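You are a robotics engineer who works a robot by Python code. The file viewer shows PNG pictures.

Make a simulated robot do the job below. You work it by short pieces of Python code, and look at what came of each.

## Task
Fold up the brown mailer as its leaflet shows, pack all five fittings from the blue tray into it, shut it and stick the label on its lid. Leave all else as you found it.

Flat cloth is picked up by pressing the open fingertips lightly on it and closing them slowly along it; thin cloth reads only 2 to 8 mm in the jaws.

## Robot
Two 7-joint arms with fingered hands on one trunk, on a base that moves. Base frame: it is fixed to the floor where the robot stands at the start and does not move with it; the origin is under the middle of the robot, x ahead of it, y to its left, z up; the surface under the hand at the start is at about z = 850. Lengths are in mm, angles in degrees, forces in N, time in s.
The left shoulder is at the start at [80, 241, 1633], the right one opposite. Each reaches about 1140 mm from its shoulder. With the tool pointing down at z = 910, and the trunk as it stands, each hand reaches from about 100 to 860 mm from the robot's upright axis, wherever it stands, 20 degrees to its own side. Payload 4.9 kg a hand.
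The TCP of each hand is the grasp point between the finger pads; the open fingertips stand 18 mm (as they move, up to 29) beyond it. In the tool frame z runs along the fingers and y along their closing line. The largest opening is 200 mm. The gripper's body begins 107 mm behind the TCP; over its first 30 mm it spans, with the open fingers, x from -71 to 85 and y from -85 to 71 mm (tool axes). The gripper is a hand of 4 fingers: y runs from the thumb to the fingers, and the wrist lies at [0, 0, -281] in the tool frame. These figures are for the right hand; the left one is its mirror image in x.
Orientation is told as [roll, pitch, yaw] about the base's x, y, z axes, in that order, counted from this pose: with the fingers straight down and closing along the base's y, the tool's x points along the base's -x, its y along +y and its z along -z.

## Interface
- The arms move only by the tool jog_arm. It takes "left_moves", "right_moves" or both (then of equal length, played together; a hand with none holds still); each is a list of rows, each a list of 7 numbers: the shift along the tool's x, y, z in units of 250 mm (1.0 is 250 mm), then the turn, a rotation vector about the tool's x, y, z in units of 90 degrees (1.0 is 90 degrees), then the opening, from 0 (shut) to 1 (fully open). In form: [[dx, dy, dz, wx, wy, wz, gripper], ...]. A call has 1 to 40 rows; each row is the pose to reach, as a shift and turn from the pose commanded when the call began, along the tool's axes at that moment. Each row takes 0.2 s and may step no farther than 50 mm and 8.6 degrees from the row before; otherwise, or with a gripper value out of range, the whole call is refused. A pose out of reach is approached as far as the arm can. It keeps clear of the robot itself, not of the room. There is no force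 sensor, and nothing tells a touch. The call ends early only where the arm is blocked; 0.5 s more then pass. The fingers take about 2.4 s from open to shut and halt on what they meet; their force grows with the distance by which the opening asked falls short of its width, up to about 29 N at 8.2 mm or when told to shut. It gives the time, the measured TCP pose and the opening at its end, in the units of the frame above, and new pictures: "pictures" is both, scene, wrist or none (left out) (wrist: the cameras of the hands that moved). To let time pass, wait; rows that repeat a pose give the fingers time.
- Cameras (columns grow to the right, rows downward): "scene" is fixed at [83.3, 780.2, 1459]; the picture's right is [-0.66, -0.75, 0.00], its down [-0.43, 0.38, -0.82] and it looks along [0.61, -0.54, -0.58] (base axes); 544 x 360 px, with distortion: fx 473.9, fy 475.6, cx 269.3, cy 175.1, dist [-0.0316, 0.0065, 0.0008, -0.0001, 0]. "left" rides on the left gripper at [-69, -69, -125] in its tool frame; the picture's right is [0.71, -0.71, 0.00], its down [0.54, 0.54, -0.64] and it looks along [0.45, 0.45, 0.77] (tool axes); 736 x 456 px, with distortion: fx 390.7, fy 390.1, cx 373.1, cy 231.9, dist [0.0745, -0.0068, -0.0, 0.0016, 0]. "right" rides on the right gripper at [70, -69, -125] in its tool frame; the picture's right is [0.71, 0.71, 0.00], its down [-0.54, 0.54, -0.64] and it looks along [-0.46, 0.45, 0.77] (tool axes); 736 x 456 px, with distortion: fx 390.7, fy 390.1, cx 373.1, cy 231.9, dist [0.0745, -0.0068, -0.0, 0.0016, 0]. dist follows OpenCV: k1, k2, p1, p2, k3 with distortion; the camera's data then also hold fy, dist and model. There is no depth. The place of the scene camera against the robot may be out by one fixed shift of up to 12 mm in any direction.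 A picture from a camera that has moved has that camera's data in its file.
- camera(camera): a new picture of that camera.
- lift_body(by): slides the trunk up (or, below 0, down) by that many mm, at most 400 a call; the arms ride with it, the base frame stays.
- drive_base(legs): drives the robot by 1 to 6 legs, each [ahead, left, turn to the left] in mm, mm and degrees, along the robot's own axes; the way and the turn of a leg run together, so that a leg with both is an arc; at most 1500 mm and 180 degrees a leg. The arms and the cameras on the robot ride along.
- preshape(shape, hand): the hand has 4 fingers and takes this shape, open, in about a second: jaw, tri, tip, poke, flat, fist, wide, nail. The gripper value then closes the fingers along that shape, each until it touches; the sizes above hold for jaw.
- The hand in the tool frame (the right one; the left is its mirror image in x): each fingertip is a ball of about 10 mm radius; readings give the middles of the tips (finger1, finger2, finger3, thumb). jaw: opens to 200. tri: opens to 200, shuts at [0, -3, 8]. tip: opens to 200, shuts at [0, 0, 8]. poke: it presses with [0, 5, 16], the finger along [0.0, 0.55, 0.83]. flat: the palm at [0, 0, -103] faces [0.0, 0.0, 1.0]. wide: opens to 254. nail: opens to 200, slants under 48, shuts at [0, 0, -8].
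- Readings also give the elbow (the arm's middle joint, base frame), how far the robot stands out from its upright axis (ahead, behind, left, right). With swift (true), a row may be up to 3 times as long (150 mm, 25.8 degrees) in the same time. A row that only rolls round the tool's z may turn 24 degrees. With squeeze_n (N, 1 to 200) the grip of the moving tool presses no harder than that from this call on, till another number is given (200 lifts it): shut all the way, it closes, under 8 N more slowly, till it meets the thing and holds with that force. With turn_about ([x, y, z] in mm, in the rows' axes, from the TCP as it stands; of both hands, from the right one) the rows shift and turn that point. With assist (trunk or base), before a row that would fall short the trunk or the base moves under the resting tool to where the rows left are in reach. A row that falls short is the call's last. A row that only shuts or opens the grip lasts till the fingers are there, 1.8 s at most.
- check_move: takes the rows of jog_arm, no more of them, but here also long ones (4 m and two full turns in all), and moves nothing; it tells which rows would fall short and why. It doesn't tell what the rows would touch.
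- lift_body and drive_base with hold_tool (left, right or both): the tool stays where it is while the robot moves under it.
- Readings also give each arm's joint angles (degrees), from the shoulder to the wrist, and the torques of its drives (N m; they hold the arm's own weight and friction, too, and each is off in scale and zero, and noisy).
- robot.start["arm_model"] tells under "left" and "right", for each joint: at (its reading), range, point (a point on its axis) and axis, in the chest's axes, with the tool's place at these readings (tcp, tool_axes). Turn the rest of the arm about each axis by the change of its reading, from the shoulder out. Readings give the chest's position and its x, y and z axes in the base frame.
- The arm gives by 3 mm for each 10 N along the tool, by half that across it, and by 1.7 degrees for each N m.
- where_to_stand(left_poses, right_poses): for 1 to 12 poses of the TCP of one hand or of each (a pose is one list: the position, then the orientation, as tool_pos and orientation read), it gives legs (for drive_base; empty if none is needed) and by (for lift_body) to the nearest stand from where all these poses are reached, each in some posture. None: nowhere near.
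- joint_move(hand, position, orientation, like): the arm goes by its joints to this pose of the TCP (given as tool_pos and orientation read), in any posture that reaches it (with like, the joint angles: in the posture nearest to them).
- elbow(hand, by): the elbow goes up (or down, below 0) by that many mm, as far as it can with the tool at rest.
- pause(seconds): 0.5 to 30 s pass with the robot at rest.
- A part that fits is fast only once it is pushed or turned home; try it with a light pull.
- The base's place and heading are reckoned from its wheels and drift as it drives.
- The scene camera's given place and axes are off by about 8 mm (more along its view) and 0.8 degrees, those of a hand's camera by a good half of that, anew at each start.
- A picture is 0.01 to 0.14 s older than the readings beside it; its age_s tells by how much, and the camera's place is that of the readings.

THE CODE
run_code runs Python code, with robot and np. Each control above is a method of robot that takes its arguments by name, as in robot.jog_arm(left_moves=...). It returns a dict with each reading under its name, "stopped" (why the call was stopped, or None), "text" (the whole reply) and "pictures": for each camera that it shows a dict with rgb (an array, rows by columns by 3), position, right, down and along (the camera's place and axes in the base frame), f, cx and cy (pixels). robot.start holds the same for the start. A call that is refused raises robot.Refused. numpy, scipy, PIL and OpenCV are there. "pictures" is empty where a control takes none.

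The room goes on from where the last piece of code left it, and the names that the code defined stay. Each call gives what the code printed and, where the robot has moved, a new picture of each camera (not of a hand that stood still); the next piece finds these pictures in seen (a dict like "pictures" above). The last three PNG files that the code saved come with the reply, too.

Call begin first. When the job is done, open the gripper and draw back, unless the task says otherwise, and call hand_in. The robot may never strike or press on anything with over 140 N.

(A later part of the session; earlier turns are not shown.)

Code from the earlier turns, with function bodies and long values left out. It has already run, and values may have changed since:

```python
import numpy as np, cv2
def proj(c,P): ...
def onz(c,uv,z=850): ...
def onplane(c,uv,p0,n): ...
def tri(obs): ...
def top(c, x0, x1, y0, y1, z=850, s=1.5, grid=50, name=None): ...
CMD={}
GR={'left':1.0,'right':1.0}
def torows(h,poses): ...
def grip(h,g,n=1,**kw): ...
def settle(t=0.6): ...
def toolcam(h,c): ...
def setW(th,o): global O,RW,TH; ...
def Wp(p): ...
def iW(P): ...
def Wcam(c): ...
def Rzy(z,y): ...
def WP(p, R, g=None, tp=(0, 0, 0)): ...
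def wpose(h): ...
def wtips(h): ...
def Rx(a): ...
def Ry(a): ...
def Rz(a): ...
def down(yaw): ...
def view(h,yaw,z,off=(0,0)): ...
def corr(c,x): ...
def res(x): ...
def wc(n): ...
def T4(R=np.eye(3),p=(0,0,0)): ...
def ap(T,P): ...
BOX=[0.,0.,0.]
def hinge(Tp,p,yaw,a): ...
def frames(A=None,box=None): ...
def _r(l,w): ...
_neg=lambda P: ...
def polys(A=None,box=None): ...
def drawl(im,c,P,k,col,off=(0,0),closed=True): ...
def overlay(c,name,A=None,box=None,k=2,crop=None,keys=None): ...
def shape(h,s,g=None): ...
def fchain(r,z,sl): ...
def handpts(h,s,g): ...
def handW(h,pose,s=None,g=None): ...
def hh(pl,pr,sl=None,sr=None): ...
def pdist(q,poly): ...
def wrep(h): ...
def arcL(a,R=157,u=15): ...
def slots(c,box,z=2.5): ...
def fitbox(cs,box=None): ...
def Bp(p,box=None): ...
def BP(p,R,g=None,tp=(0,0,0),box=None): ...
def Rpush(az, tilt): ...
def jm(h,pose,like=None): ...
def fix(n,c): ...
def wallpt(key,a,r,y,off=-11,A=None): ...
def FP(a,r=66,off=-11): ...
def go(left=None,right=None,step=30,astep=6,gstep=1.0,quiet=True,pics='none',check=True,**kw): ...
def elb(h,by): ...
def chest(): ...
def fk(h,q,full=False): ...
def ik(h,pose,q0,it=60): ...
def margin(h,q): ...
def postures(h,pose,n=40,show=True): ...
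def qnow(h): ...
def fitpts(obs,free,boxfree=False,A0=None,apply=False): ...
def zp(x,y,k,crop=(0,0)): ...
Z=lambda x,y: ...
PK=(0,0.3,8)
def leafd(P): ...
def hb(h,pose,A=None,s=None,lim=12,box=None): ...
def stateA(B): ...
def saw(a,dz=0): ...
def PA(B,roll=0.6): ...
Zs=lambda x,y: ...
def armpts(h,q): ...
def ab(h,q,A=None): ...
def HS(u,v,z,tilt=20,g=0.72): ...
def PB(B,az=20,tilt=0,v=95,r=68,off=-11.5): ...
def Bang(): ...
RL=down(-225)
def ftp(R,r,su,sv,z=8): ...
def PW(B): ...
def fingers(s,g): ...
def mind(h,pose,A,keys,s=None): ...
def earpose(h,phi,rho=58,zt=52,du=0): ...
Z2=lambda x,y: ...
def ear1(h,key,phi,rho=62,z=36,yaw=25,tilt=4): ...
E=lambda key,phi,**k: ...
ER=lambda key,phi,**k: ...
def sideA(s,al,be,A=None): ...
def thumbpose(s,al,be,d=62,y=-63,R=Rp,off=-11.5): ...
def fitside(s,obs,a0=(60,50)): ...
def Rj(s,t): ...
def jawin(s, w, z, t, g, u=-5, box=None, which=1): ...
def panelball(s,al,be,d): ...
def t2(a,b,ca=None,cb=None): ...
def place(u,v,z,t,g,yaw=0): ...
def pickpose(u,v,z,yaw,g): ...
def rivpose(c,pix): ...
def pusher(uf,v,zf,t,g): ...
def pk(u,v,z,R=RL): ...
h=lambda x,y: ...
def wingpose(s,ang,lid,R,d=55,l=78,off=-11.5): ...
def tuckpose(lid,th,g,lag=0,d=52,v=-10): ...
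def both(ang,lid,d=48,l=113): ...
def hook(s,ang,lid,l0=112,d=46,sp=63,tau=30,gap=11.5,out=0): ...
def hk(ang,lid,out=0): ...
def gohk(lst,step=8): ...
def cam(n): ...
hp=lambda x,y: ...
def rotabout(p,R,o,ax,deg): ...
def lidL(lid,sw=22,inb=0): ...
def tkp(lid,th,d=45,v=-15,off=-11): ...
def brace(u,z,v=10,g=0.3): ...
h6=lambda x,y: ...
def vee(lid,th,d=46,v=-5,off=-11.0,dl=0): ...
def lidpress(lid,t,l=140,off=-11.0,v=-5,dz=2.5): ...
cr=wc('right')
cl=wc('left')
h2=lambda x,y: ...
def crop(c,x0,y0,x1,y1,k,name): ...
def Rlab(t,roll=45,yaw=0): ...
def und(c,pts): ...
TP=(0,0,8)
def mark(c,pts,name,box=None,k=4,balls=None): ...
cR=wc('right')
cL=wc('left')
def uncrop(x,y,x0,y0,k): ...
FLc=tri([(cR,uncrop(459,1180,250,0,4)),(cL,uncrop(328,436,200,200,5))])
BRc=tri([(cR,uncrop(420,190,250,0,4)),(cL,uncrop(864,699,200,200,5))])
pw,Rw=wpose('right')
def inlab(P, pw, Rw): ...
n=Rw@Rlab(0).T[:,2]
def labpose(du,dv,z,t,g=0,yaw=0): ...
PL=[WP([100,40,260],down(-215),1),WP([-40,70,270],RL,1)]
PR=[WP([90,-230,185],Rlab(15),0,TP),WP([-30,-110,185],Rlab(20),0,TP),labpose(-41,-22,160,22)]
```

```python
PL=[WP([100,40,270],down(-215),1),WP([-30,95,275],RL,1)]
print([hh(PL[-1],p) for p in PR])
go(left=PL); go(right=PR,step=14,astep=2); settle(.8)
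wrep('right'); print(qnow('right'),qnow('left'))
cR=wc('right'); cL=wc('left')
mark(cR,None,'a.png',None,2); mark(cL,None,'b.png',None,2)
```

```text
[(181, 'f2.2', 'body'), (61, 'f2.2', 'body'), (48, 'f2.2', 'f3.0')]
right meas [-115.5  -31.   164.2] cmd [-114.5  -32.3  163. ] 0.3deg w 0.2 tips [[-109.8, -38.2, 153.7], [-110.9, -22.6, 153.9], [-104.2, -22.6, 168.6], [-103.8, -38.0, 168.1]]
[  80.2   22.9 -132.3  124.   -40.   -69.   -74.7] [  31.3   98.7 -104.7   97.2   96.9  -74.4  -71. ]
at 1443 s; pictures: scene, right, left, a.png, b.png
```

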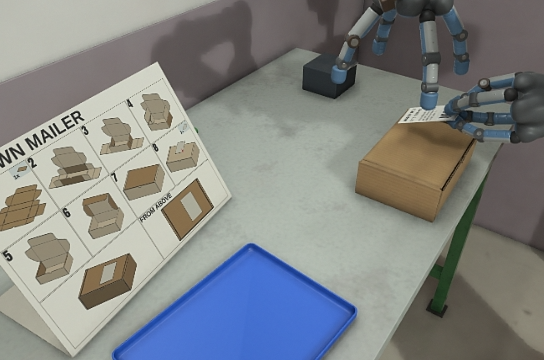

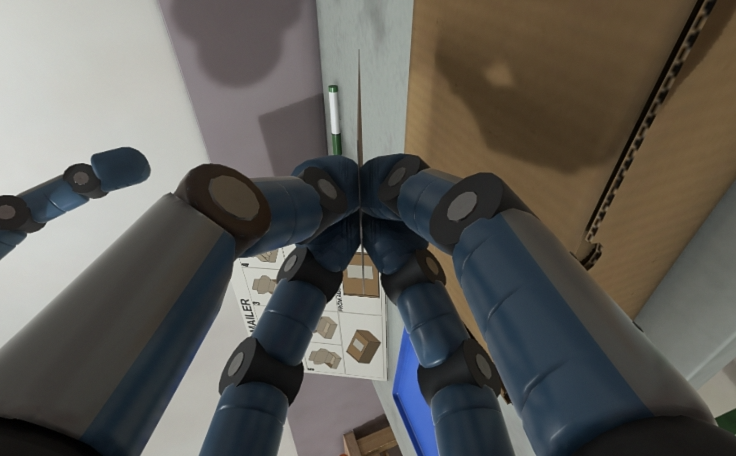

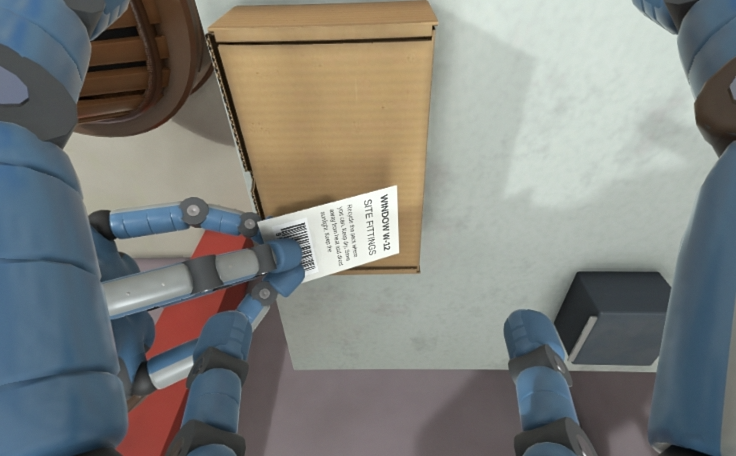

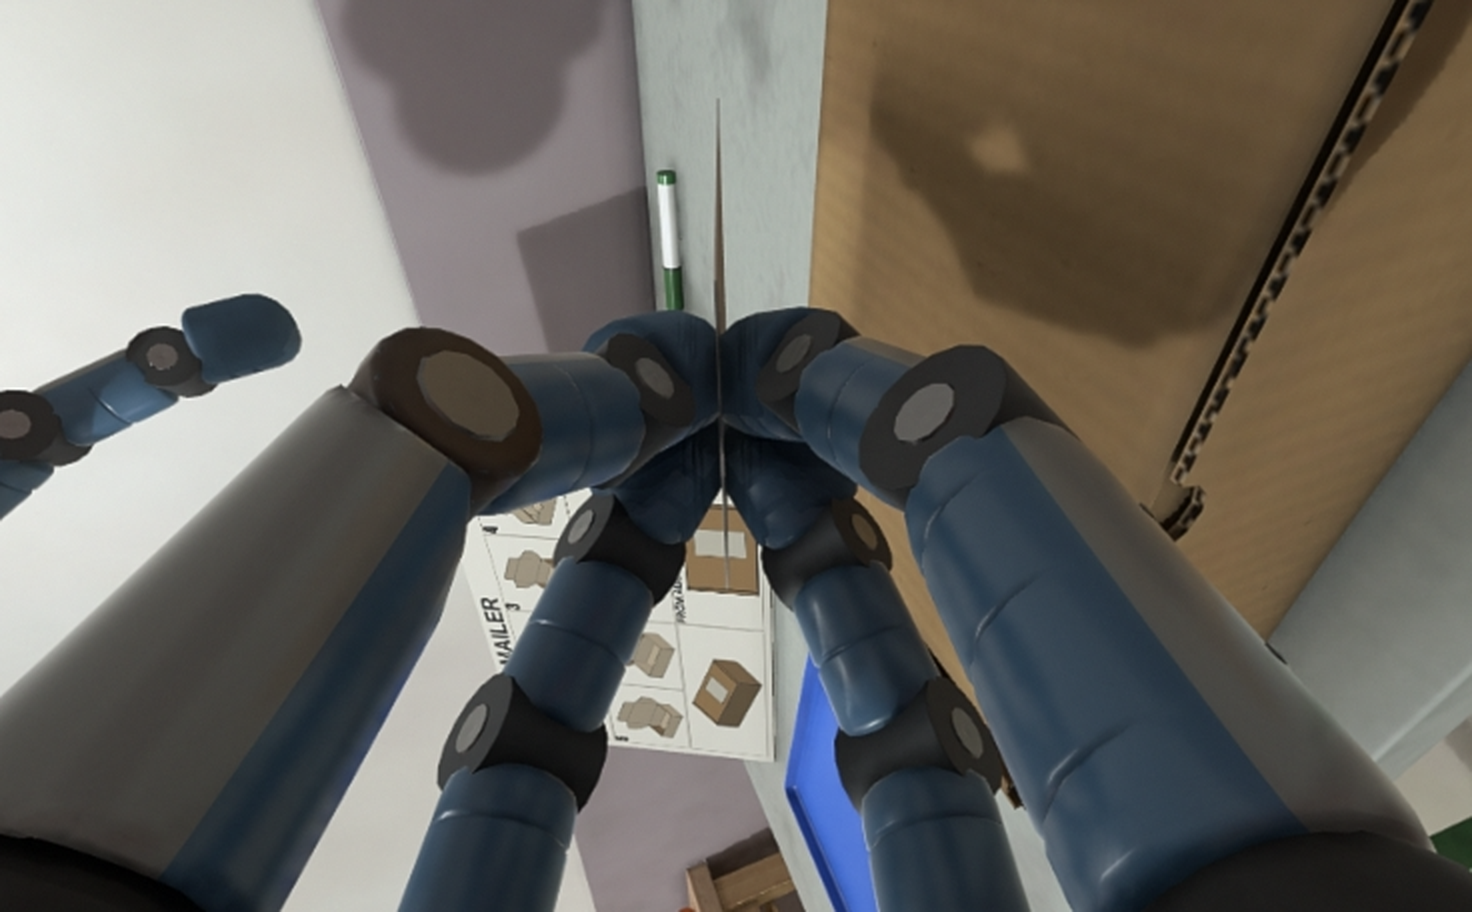

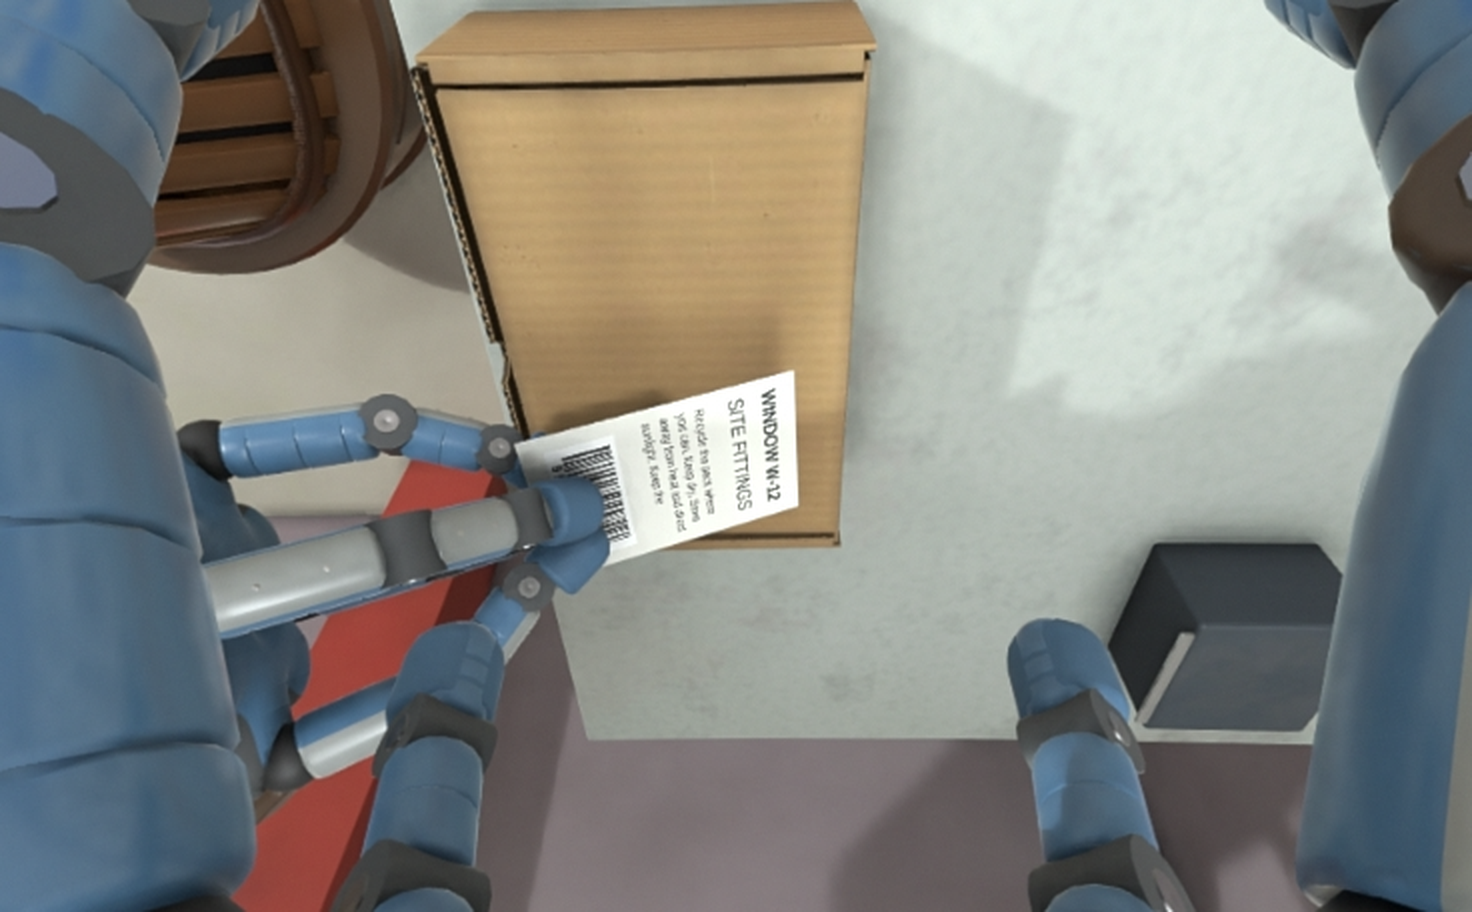

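```python
from scipy.optimize import least_squares
from scipy.spatial.transform import Rotation as RRot
LCORN={'FL':(-57,38,0),'FR':(-57,-38,0),'BL':(57,38,0),'BR':(57,-38,0)}
def toB(P): return (np.array(P)-np.array([BOX[0],BOX[1],0]))@Rz(BOX[2])
def labc(x): 
    R=Rz(x[5])@Ry(x[4])@Rx(x[3]); return {k:x[:3]+R@np.array(v,float) for k,v in LCORN.items()}
def fitlab(obs,x0):
    f_=lambda x:np.concatenate([proj(c,labc(x)[k][None])[0]-np.array(uv) for c,k,uv in obs])
    s=least_squares(f_,np.array(x0,float)); C=labc(s.x)
    print('x',s.x.round(1),'res',s.fun.round(1)); print({k:toB(v).round(1).tolist() for k,v in C.items()}); return s.x
xl=fitlab([(cL,'FL',h2(515,445)),(cL,'BL',h2(794,371)),(cL,'BR',h2(798,506)),(cR,'BR',h2(718,98)),(cR,'FL',h2(728,592))],[-65,-30,145,0,22,1.5])
pw,Rw=wpose('right'); print({k:inlab(v,pw,Rw).round(1).tolist() for k,v in labc(xl).items()})
for nm,xy in dict(backL=(876,46),frontL=(417,55),backR=(840,546),lidbackL=(863,81),lidfrontL=(437,92)).items(): print(nm,toB(onz(cL,h2(*xy),80.5)[0]).round(1))
```

```text
x [-67.4 -26.6 146.4   2.9  18.7   3.2] res [-3.5 -2.8 -0.1  0.1 -2.  -1.4 -1.   0.  -1.4 -3.5]
{'FL': [-55.7, 18.8, 166.5], 'FR': [-54.7, -57.1, 162.8], 'BL': [52.3, 22.0, 130.0], 'BR': [53.3, -53.9, 126.3]}
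{'FL': [-8.1, 40.8, 0.6], 'FR': [-5.7, -35.1, -2.5], 'BL': [105.7, 44.0, 7.2], 'BR': [108.0, -31.9, 4.1]}
backL [ 82.9 126.6  80.5]
frontL [-82.1 127.7  80.5]
backR [  82.7 -130.5   80.5]
lidbackL [ 79.1 115.5  80.5]
lidfrontL [-78.7 115.6  80.5]
at 1443 s; pictures: none, as the robot has not moved
```

```python
C=labc(xl)
mark(cL,list(C.values()),'a.png',(245,170,415,300),8); mark(cR,list(C.values()),'b.png',(320,35,400,315),5)
cS=wc('scene'); mark(cS,list(C.values()),'c.png',(385,90,485,140),12)
```

```text
at 1443 s; pictures: a.png, b.png, c.png
```

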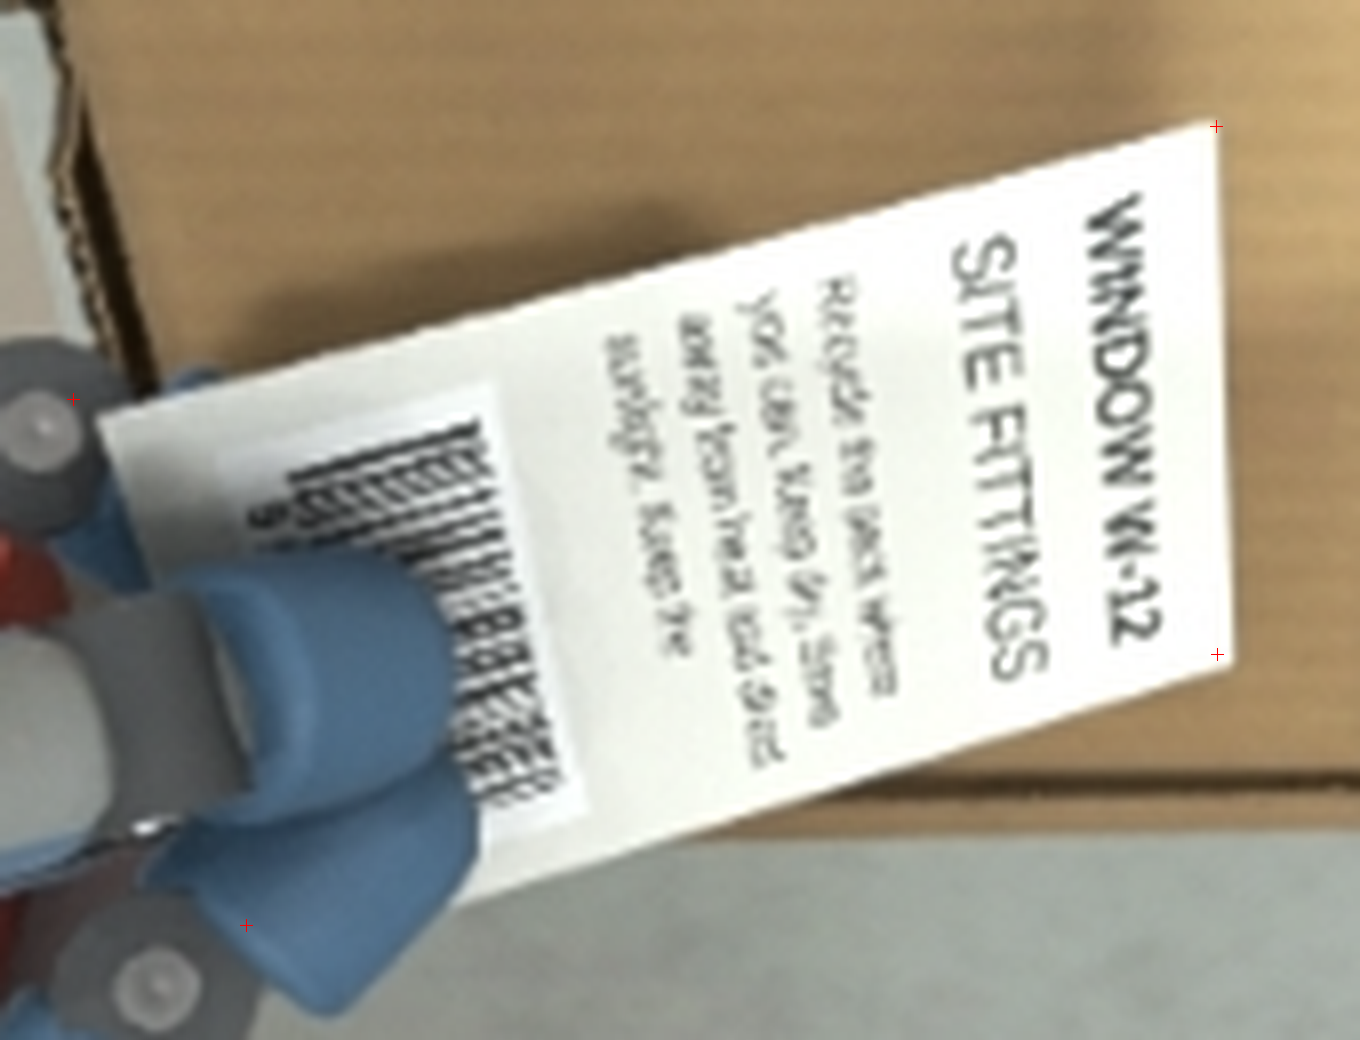

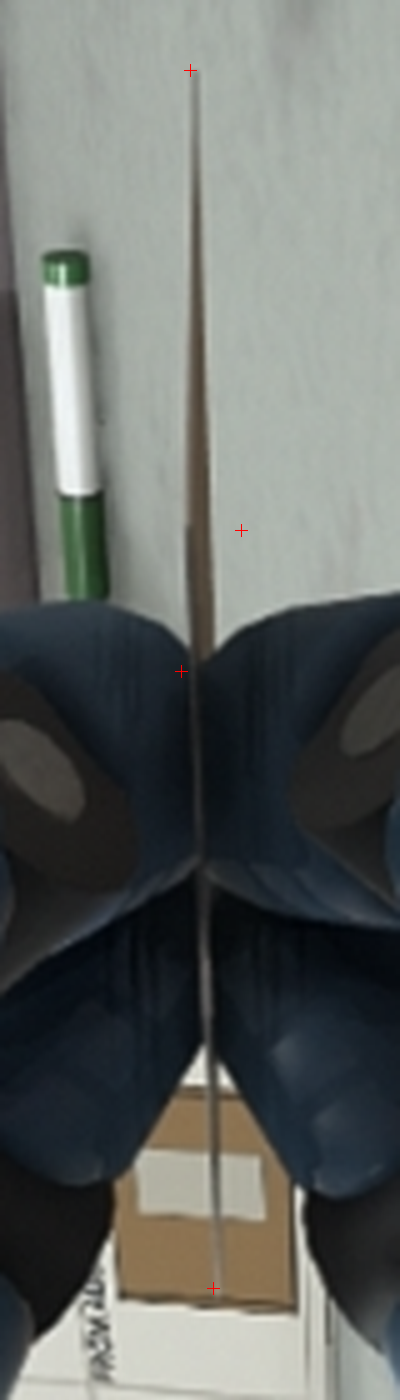

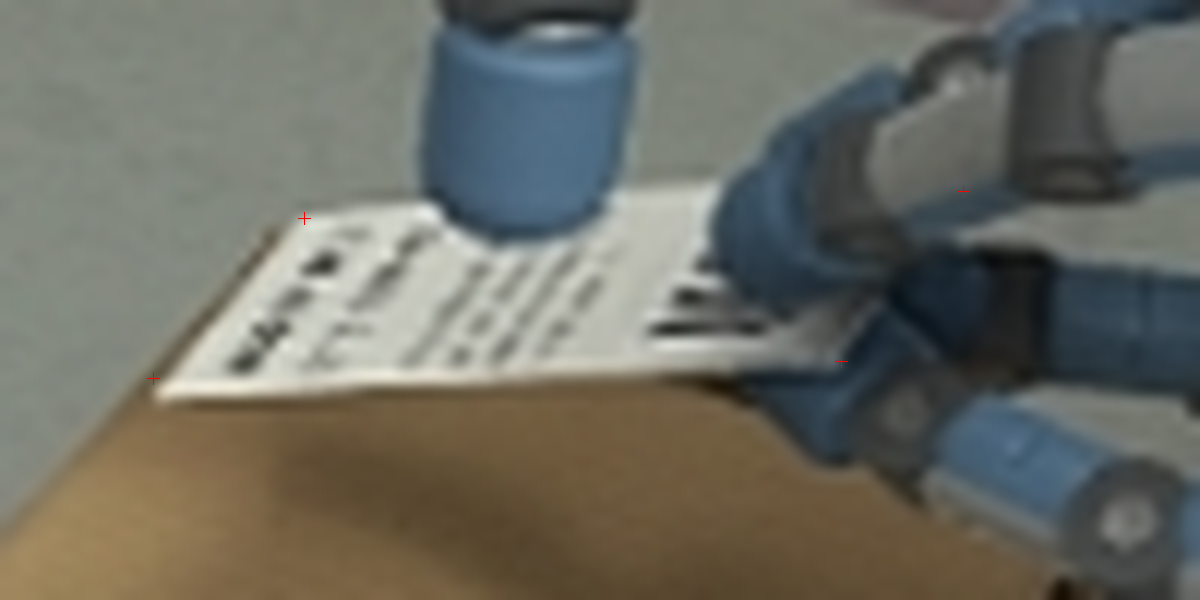

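```python
oL=[(cL,'FL',uncrop(98,416,245,170,8)),(cL,'BL',uncrop(1217,117,245,170,8)),(cL,'BR',uncrop(1235,662,245,170,8))]
oR=[(cR,'FR',uncrop(187,525,320,35,5)),(cR,'BR',uncrop(195,58,320,35,5)),(cR,'FL',uncrop(219,1305,320,35,5)),(cR,'BL',uncrop(215,660,320,35,5))]
oS=[(cS,'BL',uncrop(150,402,385,90,12)),(cS,'BR',uncrop(300,215,385,90,12)),(cS,'FL',uncrop(845,366,385,90,12))]
x0=[-65,-30,145,0,22,1.5]
for o in (oR,oL,oL+oS,oL+oR,oL+oR+oS):
    x=fitlab(o,x0); print('  in hand',{k:inlab(v,pw,Rw).round(1).tolist() for k,v in labc(x).items()})
```

```text
x [-71.1 -29.3 147.3  -0.2  20.8   2.9] res [ 0.   0.3 -0.  -0.9 -0.  -0.6  0.   1.4]
{'FL': [-59.2, 16.5, 167.4], 'FR': [-57.1, -59.5, 167.6], 'BL': [47.4, 19.3, 127.0], 'BR': [49.4, -56.7, 127.2]}
  in hand {'FL': [-11.6, 38.5, 0.0], 'FR': [-9.8, -37.5, 1.0], 'BL': [102.3, 41.3, 2.5], 'BR': [104.1, -34.7, 3.5]}
x [-65.5 -28.6 146.1  -0.1  20.7   3.5] res [-0. -0.  0. -0. -0. -0.]
{'FL': [-54.0, 16.5, 166.2], 'FR': [-51.1, -59.4, 166.3], 'BL': [52.6, 20.4, 125.8], 'BR': [55.4, -55.5, 126.0]}
  in hand {'FL': [-6.3, 38.5, 0.9], 'FR': [-3.8, -37.4, 2.1], 'BL': [107.6, 42.4, 3.3], 'BR': [110.1, -33.5, 4.6]}
x [-65.8 -29.7 144.6  -0.1  20.1   3.9] res [ 0.1 -0.2 -0.4  0.2  0.1 -0.1  0.3 -0.2 -0.3  0.1 -0.5 -0.2]
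{'FL': [-54.7, 15.1, 164.1], 'FR': [-51.4, -60.8, 164.2], 'BL': [52.3, 19.7, 125.0], 'BR': [55.6, -56.3, 125.1]}
  in hand {'FL': [-6.2, 37.1, -1.4], 'FR': [-3.2, -38.8, 0.0], 'BL': [107.6, 41.7, 2.4], 'BR': [110.6, -34.3, 3.8]}
x [-67.2 -27.3 146.2  -0.   20.7   2.7] res [-2.3 -2.1 -1.3 -0.4 -2.3 -0.3 -0.1  0.6 -0.5  0.5 -0.9 -4.5 -0.8  0.4]
{'FL': [-55.2, 18.6, 166.3], 'FR': [-53.5, -57.3, 166.4], 'BL': [51.5, 21.0, 126.1], 'BR': [53.2, -54.9, 126.1]}
  in hand {'FL': [-7.5, 40.6, 0.5], 'FR': [-5.9, -35.3, 1.2], 'BL': [106.4, 43.0, 3.2], 'BR': [108.0, -32.9, 3.9]}
x [-67.2 -27.2 146.2  -0.1  20.7   2.8] res [-2.3 -2.1 -1.3 -0.5 -2.3 -0.3 -0.1  0.5 -0.5  0.5 -0.8 -4.5 -0.8  0.5  0.5 -0.3  0.5  0.2 -0.6 -0.3]
{'FL': [-55.2, 18.6, 166.3], 'FR': [-53.4, -57.3, 166.3], 'BL': [51.5, 21.1, 126.0], 'BR': [53.2, -54.9, 126.1]}
  in hand {'FL': [-7.5, 40.6, 0.5], 'FR': [-5.9, -35.3, 1.2], 'BL': [106.5, 43.1, 3.2], 'BR': [108.1, -32.9, 3.9]}
at 1443 s; pictures: none, as the robot has not moved
```

```python
TPF=Rlab(0).T@np.array([108.8,4.0,3.9])
def farpose(u,v,z,t,g=0,yaw=-1.8): return BP([u,v,z],Rlab(t,45,yaw),g,TPF)
go(right=[farpose(57.5,-22.7,91,20)],step=6,astep=1); settle(.8)
wrep('right')
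def labnow():
    pw,Rw=wpose('right'); Rl=Rw@Rlab(0).T
    return {k:pw+Rl@np.array(v) for k,v in {'FL': [-6.3, 38.5, 0.9], 'FR': [-3.8, -37.4, 2.1], 'BL': [107.6, 42.4, 3.3], 'BR': [110.1, -33.5, 4.6]}.items()}
C=labnow(); print({k:toB(v).round(1).tolist() for k,v in C.items()})
cR=wc('right'); cL=wc('left')
mark(cL,list(C.values()),'a.png',(235,130,435,290),7); mark(cR,list(C.values()),'b.png',(300,0,620,320),3)
```

```text
right meas [-112.8  -33.   125. ] cmd [-112.2  -33.7  124.5] 0.4deg w 0.2 tips [[-107.0, -40.4, 114.7], [-107.5, -24.8, 114.9], [-101.3, -25.0, 129.8], [-101.5, -40.5, 129.2]]
{'FL': [-50.5, 15.2, 127.5], 'FR': [-50.2, -60.7, 127.8], 'BL': [57.4, 15.7, 90.8], 'BR': [57.8, -60.2, 91.2]}
at 1446 s; pictures: scene, right, a.png, b.png
```

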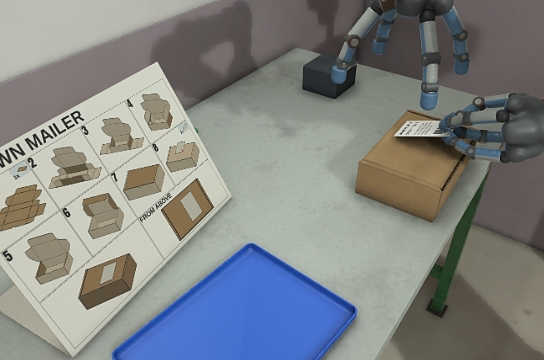

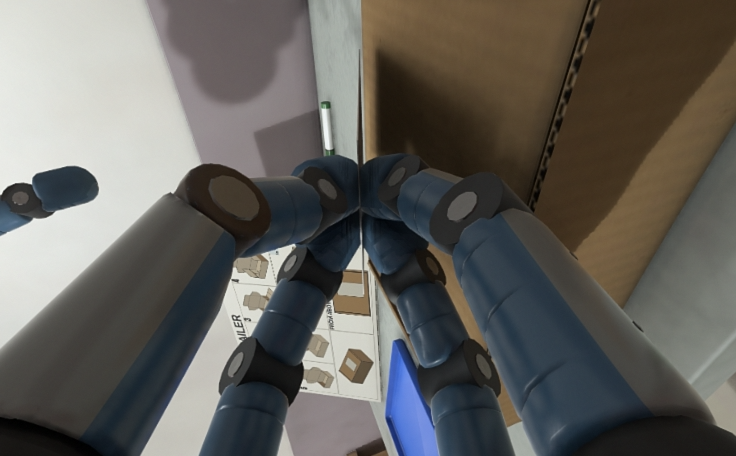

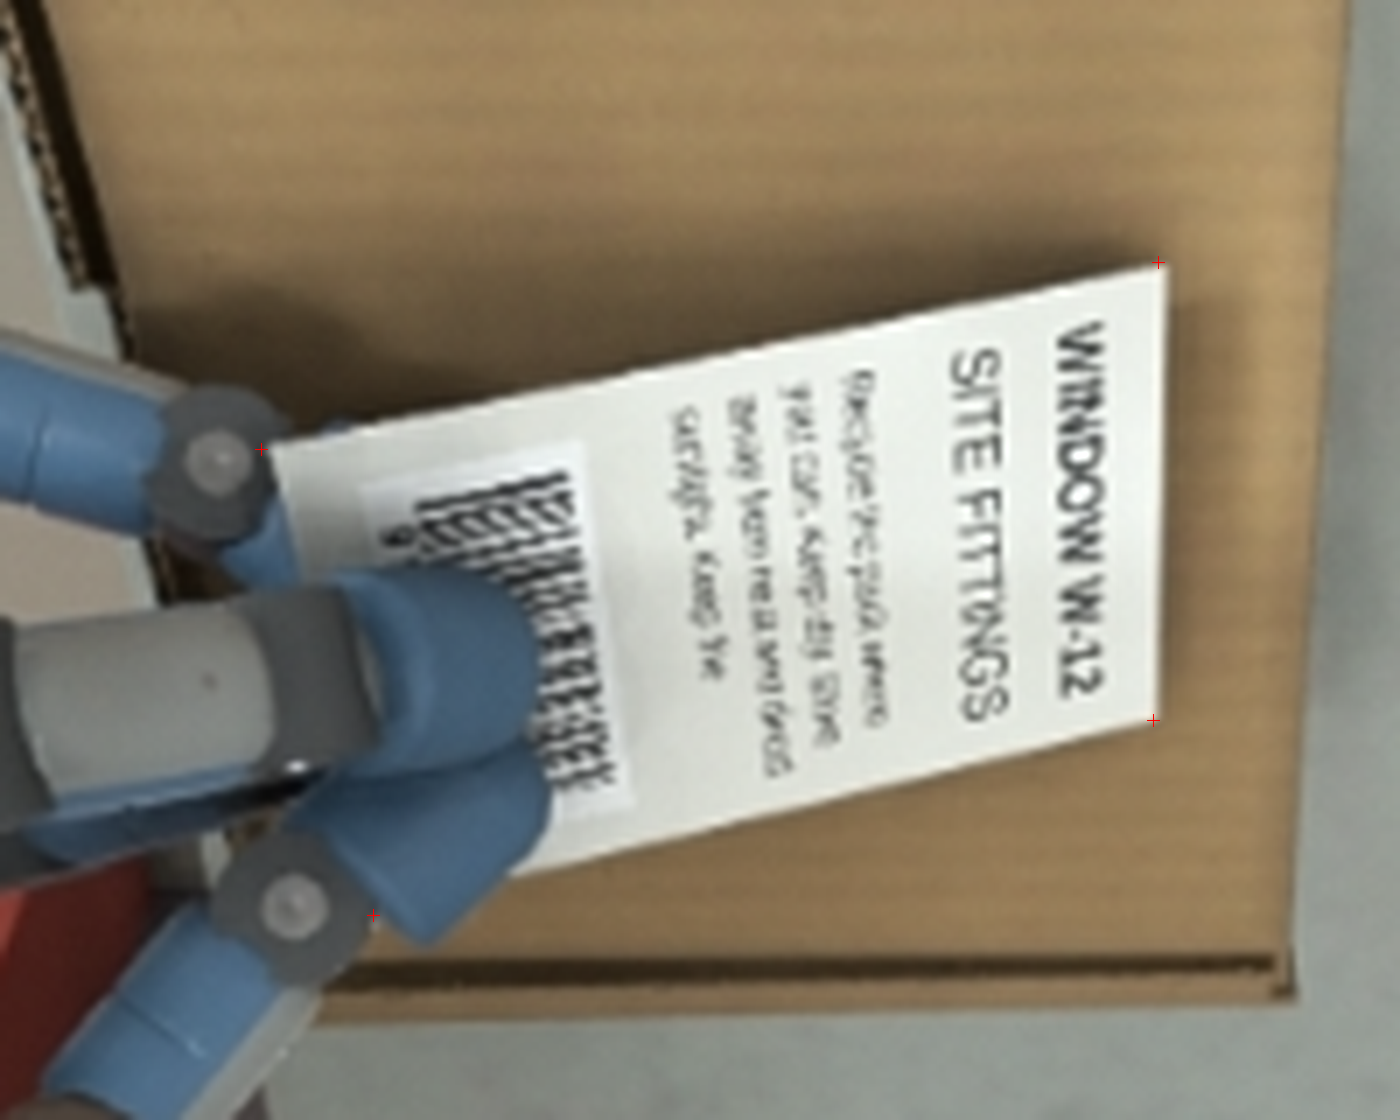

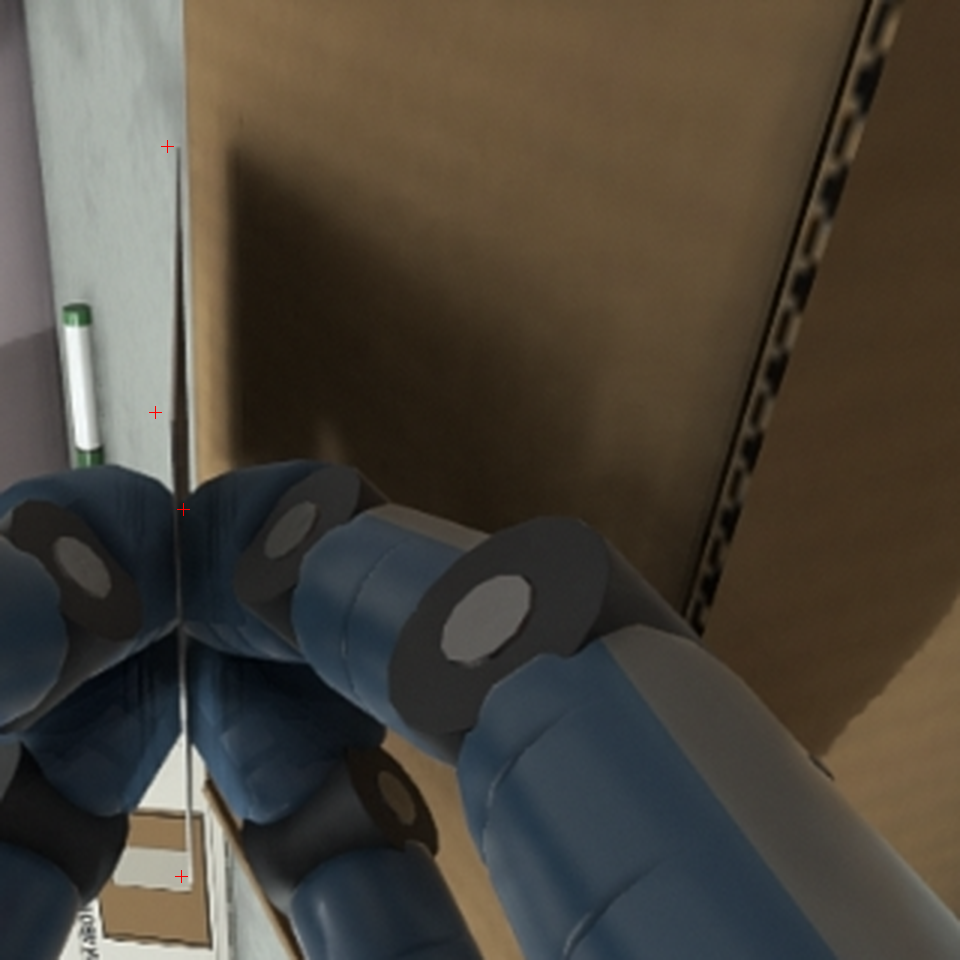

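```python
pr=farpose(56,-22.7,82,20)
for yaw in (-225,-205,-245,-180):
    for ty,tx in ((0,0),(12,0),(20,0),(12,-12),(20,-12)):
        R_=Ry(ty)@Rx(tx)@down(yaw); p=BP([54,-22,93],R_,1,PK)
        q=ik('left',p,qnow('left'))
        print(yaw,ty,tx,hh(p,pr,'poke','jaw'),hb('left',p,None,'poke',8),None if q is None else (np.round(q).astype(int).tolist(),round(margin('left',q))))
```

```text
-225 0 0 (41, 'f2.1', 'f4.2') ['lid:f4.2 1'] ([12, 84, -113, 76, 90, -66, -68], 34)
-225 12 0 (52, 'f2.1', 'f4.2') ['lid:f4.2 1'] ([8, 81, -110, 61, 102, -76, -82], 37)
-225 20 0 (59, 'f2.1', 'f4.2') ['lid:f4.2 1'] ([3, 79, -108, 48, 109, -83, -91], 32)
-225 12 -12 (52, 'f2.1', 'f4.2') ['lid:f4.2 1'] ([16, 78, -106, 67, 103, -69, -85], 41)
-225 20 -12 (59, 'f1.1', 'f3.2') ['lid:f4.2 1'] ([11, 77, -104, 55, 110, -77, -92], 38)
-205 0 0 (17, 'f1.0', 'f3.1') ['lid:f4.2 1'] ([12, 85, -113, 76, 90, -66, -48], 34)
-205 12 0 (36, 'f1.1', 'f3.2') ['lid:f4.2 1'] ([8, 82, -111, 61, 103, -75, -62], 36)
-205 20 0 (45, 'f1.1', 'f3.2') ['lid:f4.2 1'] ([3, 79, -109, 48, 110, -83, -71], 32)
-205 12 -12 (36, 'f1.1', 'f3.2') ['lid:f4.2 1'] ([16, 79, -107, 67, 104, -68, -65], 40)
-205 20 -12 (44, 'f1.1', 'f3.2') ['lid:f4.2 1'] ([11, 77, -105, 55, 112, -76, -72], 39)
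-245 0 0 (17, 'f2.0', 'f4.1') ['lid:f4.2 1'] ([13, 84, -112, 76, 89, -67, -88], 35)
-245 12 0 (35, 'f2.1', 'f4.2') ['lid:f4.2 1'] ([8, 81, -109, 61, 101, -76, -102], 38)
-245 20 0 (45, 'f2.1', 'f4.2') ['lid:f4.2 1'] ([3, 79, -107, 48, 108, -84, -111], 31)
-245 12 -12 (36, 'f2.1', 'f4.2') ['lid:f4.2 1'] ([16, 78, -105, 67, 102, -69, -105], 42)
-245 20 -12 (46, 'f2.1', 'f4.2') ['lid:f4.2 1'] ([11, 76, -103, 55, 109, -77, -112], 38)
-180 0 0 (10, 'f1.1', 'f3.2') ['lid:f4.2 1'] ([12, 85, -114, 76, 90, -66, -23], 33)
-180 12 0 (28, 'f1.1', 'f3.2') ['lid:f4.2 1'] ([8, 82, -111, 61, 103, -75, -37], 36)
-180 20 0 (38, 'f1.1', 'f3.2') ['lid:f4.2 1'] ([3, 80, -110, 48, 111, -82, -47], 33)
-180 12 -12 (27, 'f1.1', 'f3.2') ['lid:f4.2 1'] ([16, 80, -108, 67, 105, -67, -40], 39)
-180 20 -12 (38, 'f1.1', 'f3.2') ['lid:f4.2 1'] ([11, 78, -107, 55, 113, -75, -48], 40)
at 1446 s; pictures: none, as the robot has not moved
```

```python
shape('left','poke'); r=settle(.5); print(r['left_fingertips'],GR['left'])
RPk=Ry(10)@RL
def lp(u,v,z): return BP([u,v,z],RPk,None,PK)
PL=[lp(70,20,230),lp(56,-22,122)]
print([hh((p[0],p[1],GR['left']),(CMD['right'][0],CMD['right'][1],0),'poke','jaw') for p in PL])
go(left=PL,step=20); settle(.5); wrep('left')
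go(right=[farpose(56,-22.7,85,20)],step=2); settle(.6)
C=labnow(); print({k:toB(v).round(1).tolist() for k,v in C.items()})
cR=wc('right'); cL=wc('left')
mark(cL,list(C.values()),'a.png',None,2); mark(cR,list(C.values()),'b.png',(280,0,500,220),5)
```

```text
[[-33.4, -0.5, -37.3], [0.3, 34.0, -38.6], [34.0, -0.2, -38.6], [-0.1, -0.1, 8.1]] 1.0
[(129, 'f4.2', 'f3.1'), (58, 'f2.1', 'f4.2')]
left meas [ -7.9 -31.1 131.4] cmd [ -8.6 -29.4 129.8] 0.2deg w 0.0 tips [[-24.8, -7.6, 172.2], [-24.0, -55.8, 173.5], [23.2, -54.3, 165.1], [-9.3, -31.0, 123.4]]
{'FL': [-52.0, 15.2, 121.5], 'FR': [-51.7, -60.7, 121.8], 'BL': [55.9, 15.7, 84.8], 'BR': [56.3, -60.2, 85.2]}
at 1454 s; pictures: scene, right, left, a.png, b.png
```

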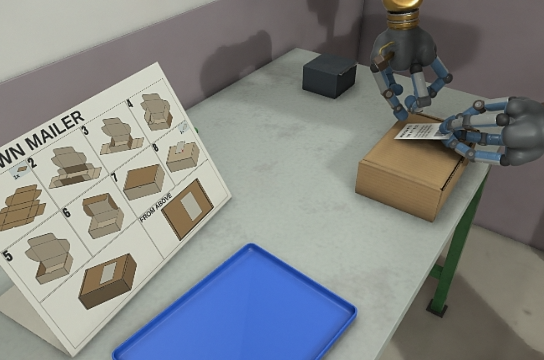

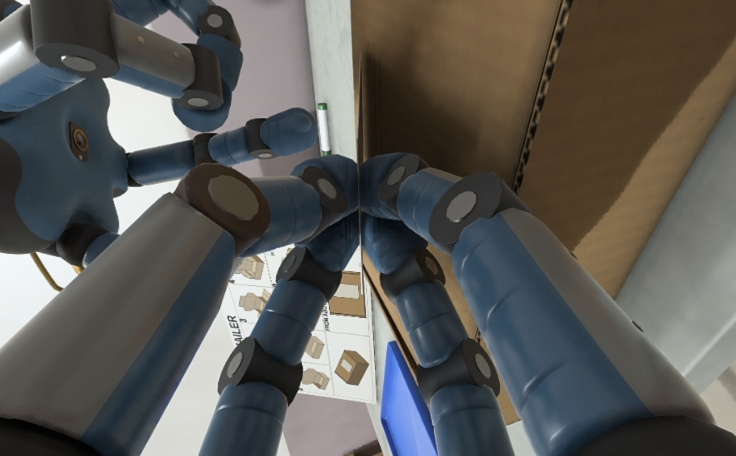

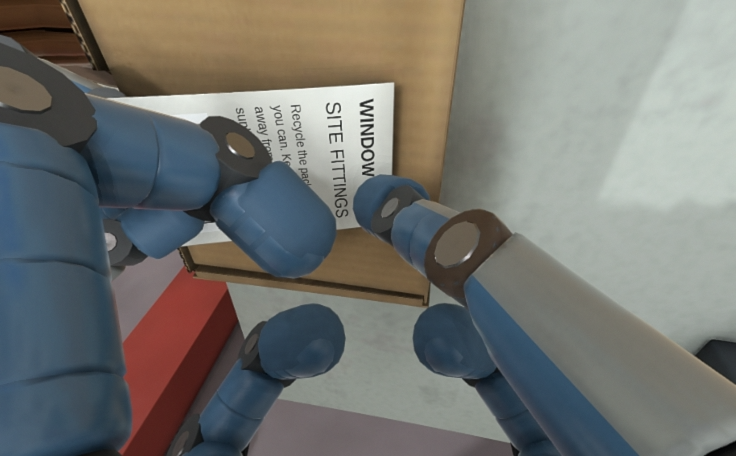

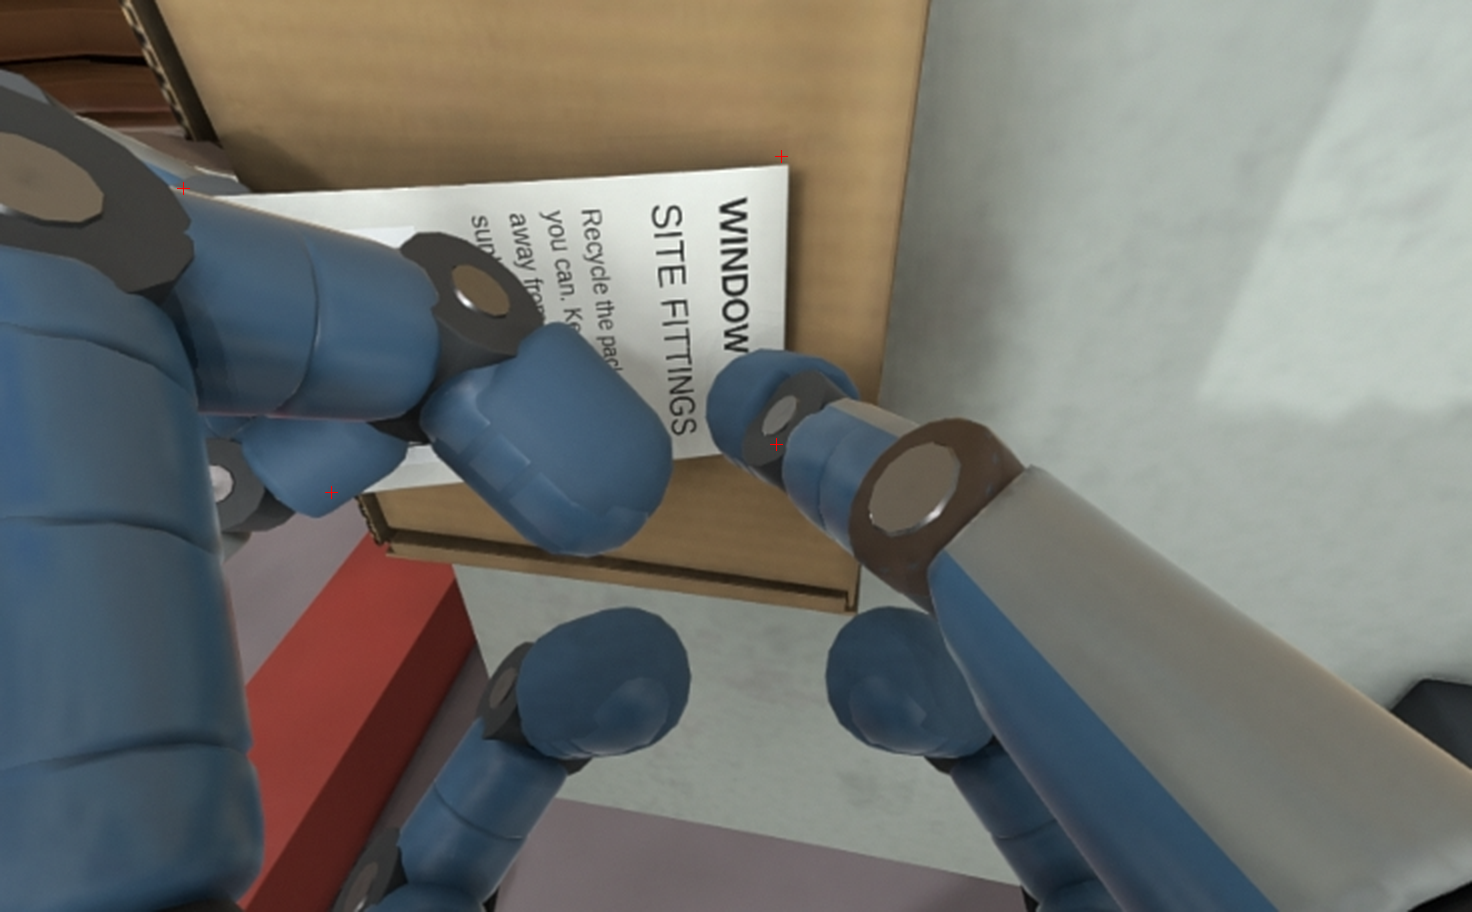

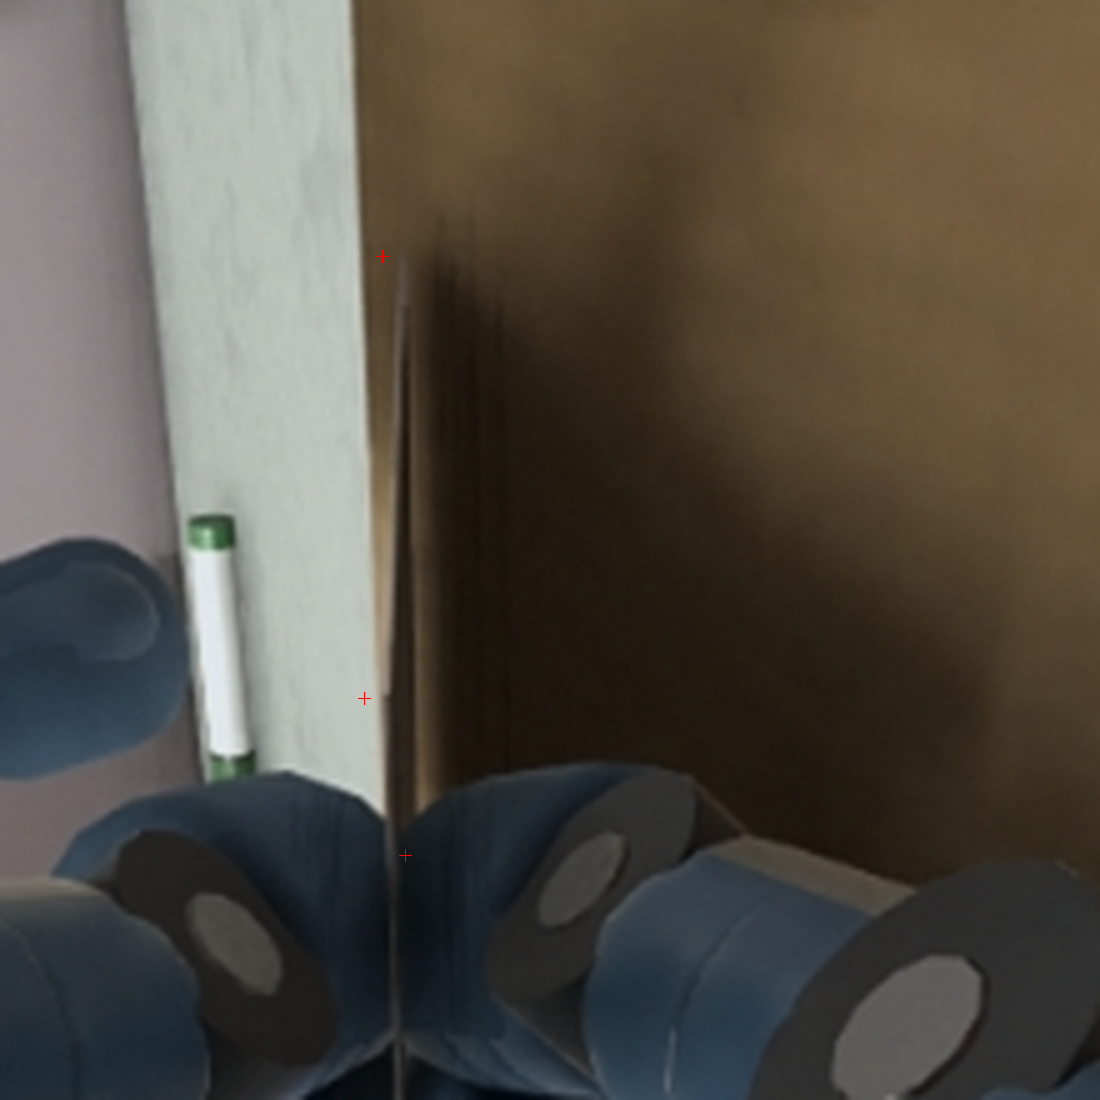

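```python
print('BL',toB(onz(cL,h2(788,165),84.5)[0]).round(1),'lid back',[toB(onz(cL,h2(*xy),81)[0]).round(1) for xy in [(929,5),(882,370)]],'right wall outer',toB(onz(cL,h2(856,613),80.5)[0]).round(1))
go(right=[farpose(56,-22.7,81,20)],step=1); settle(.6)
go(left=[lp(52,-21,100)],step=6); settle(.6); wrep('left'); wrep('right'); print(toB(wtips('left')[3]))
C=labnow()
cR=wc('right'); cL=wc('left')
mark(cL,list(C.values()),'a.png',None,2); mark(cR,list(C.values()),'b.png',(280,0,500,220),5)
```

```text
BL [57.2 14.1 84.5] lid back [array([81.9, 42.2, 81. ]), array([ 81.9, -36.3,  81. ])] right wall outer [  83.  -130.8   80.5]
left meas [-13.5 -30.2 109.4] cmd [-12.6 -28.5 107.8] 0.2deg w 0.0 tips [[-30.4, -6.7, 150.2], [-29.7, -54.9, 151.5], [17.6, -53.4, 143.1], [-15.0, -30.0, 101.4]]
right meas [-113.7  -34.7  114. ] cmd [-113.7  -33.7  114.5] 0.1deg w 0.1 tips [[-107.2, -41.7, 104.5], [-109.3, -26.4, 105.0], [-102.6, -26.9, 118.0], [-103.4, -42.6, 118.4]]
[ 51.2  -22.24 101.43]
at 1458 s; pictures: scene, right, left, a.png, b.png
```

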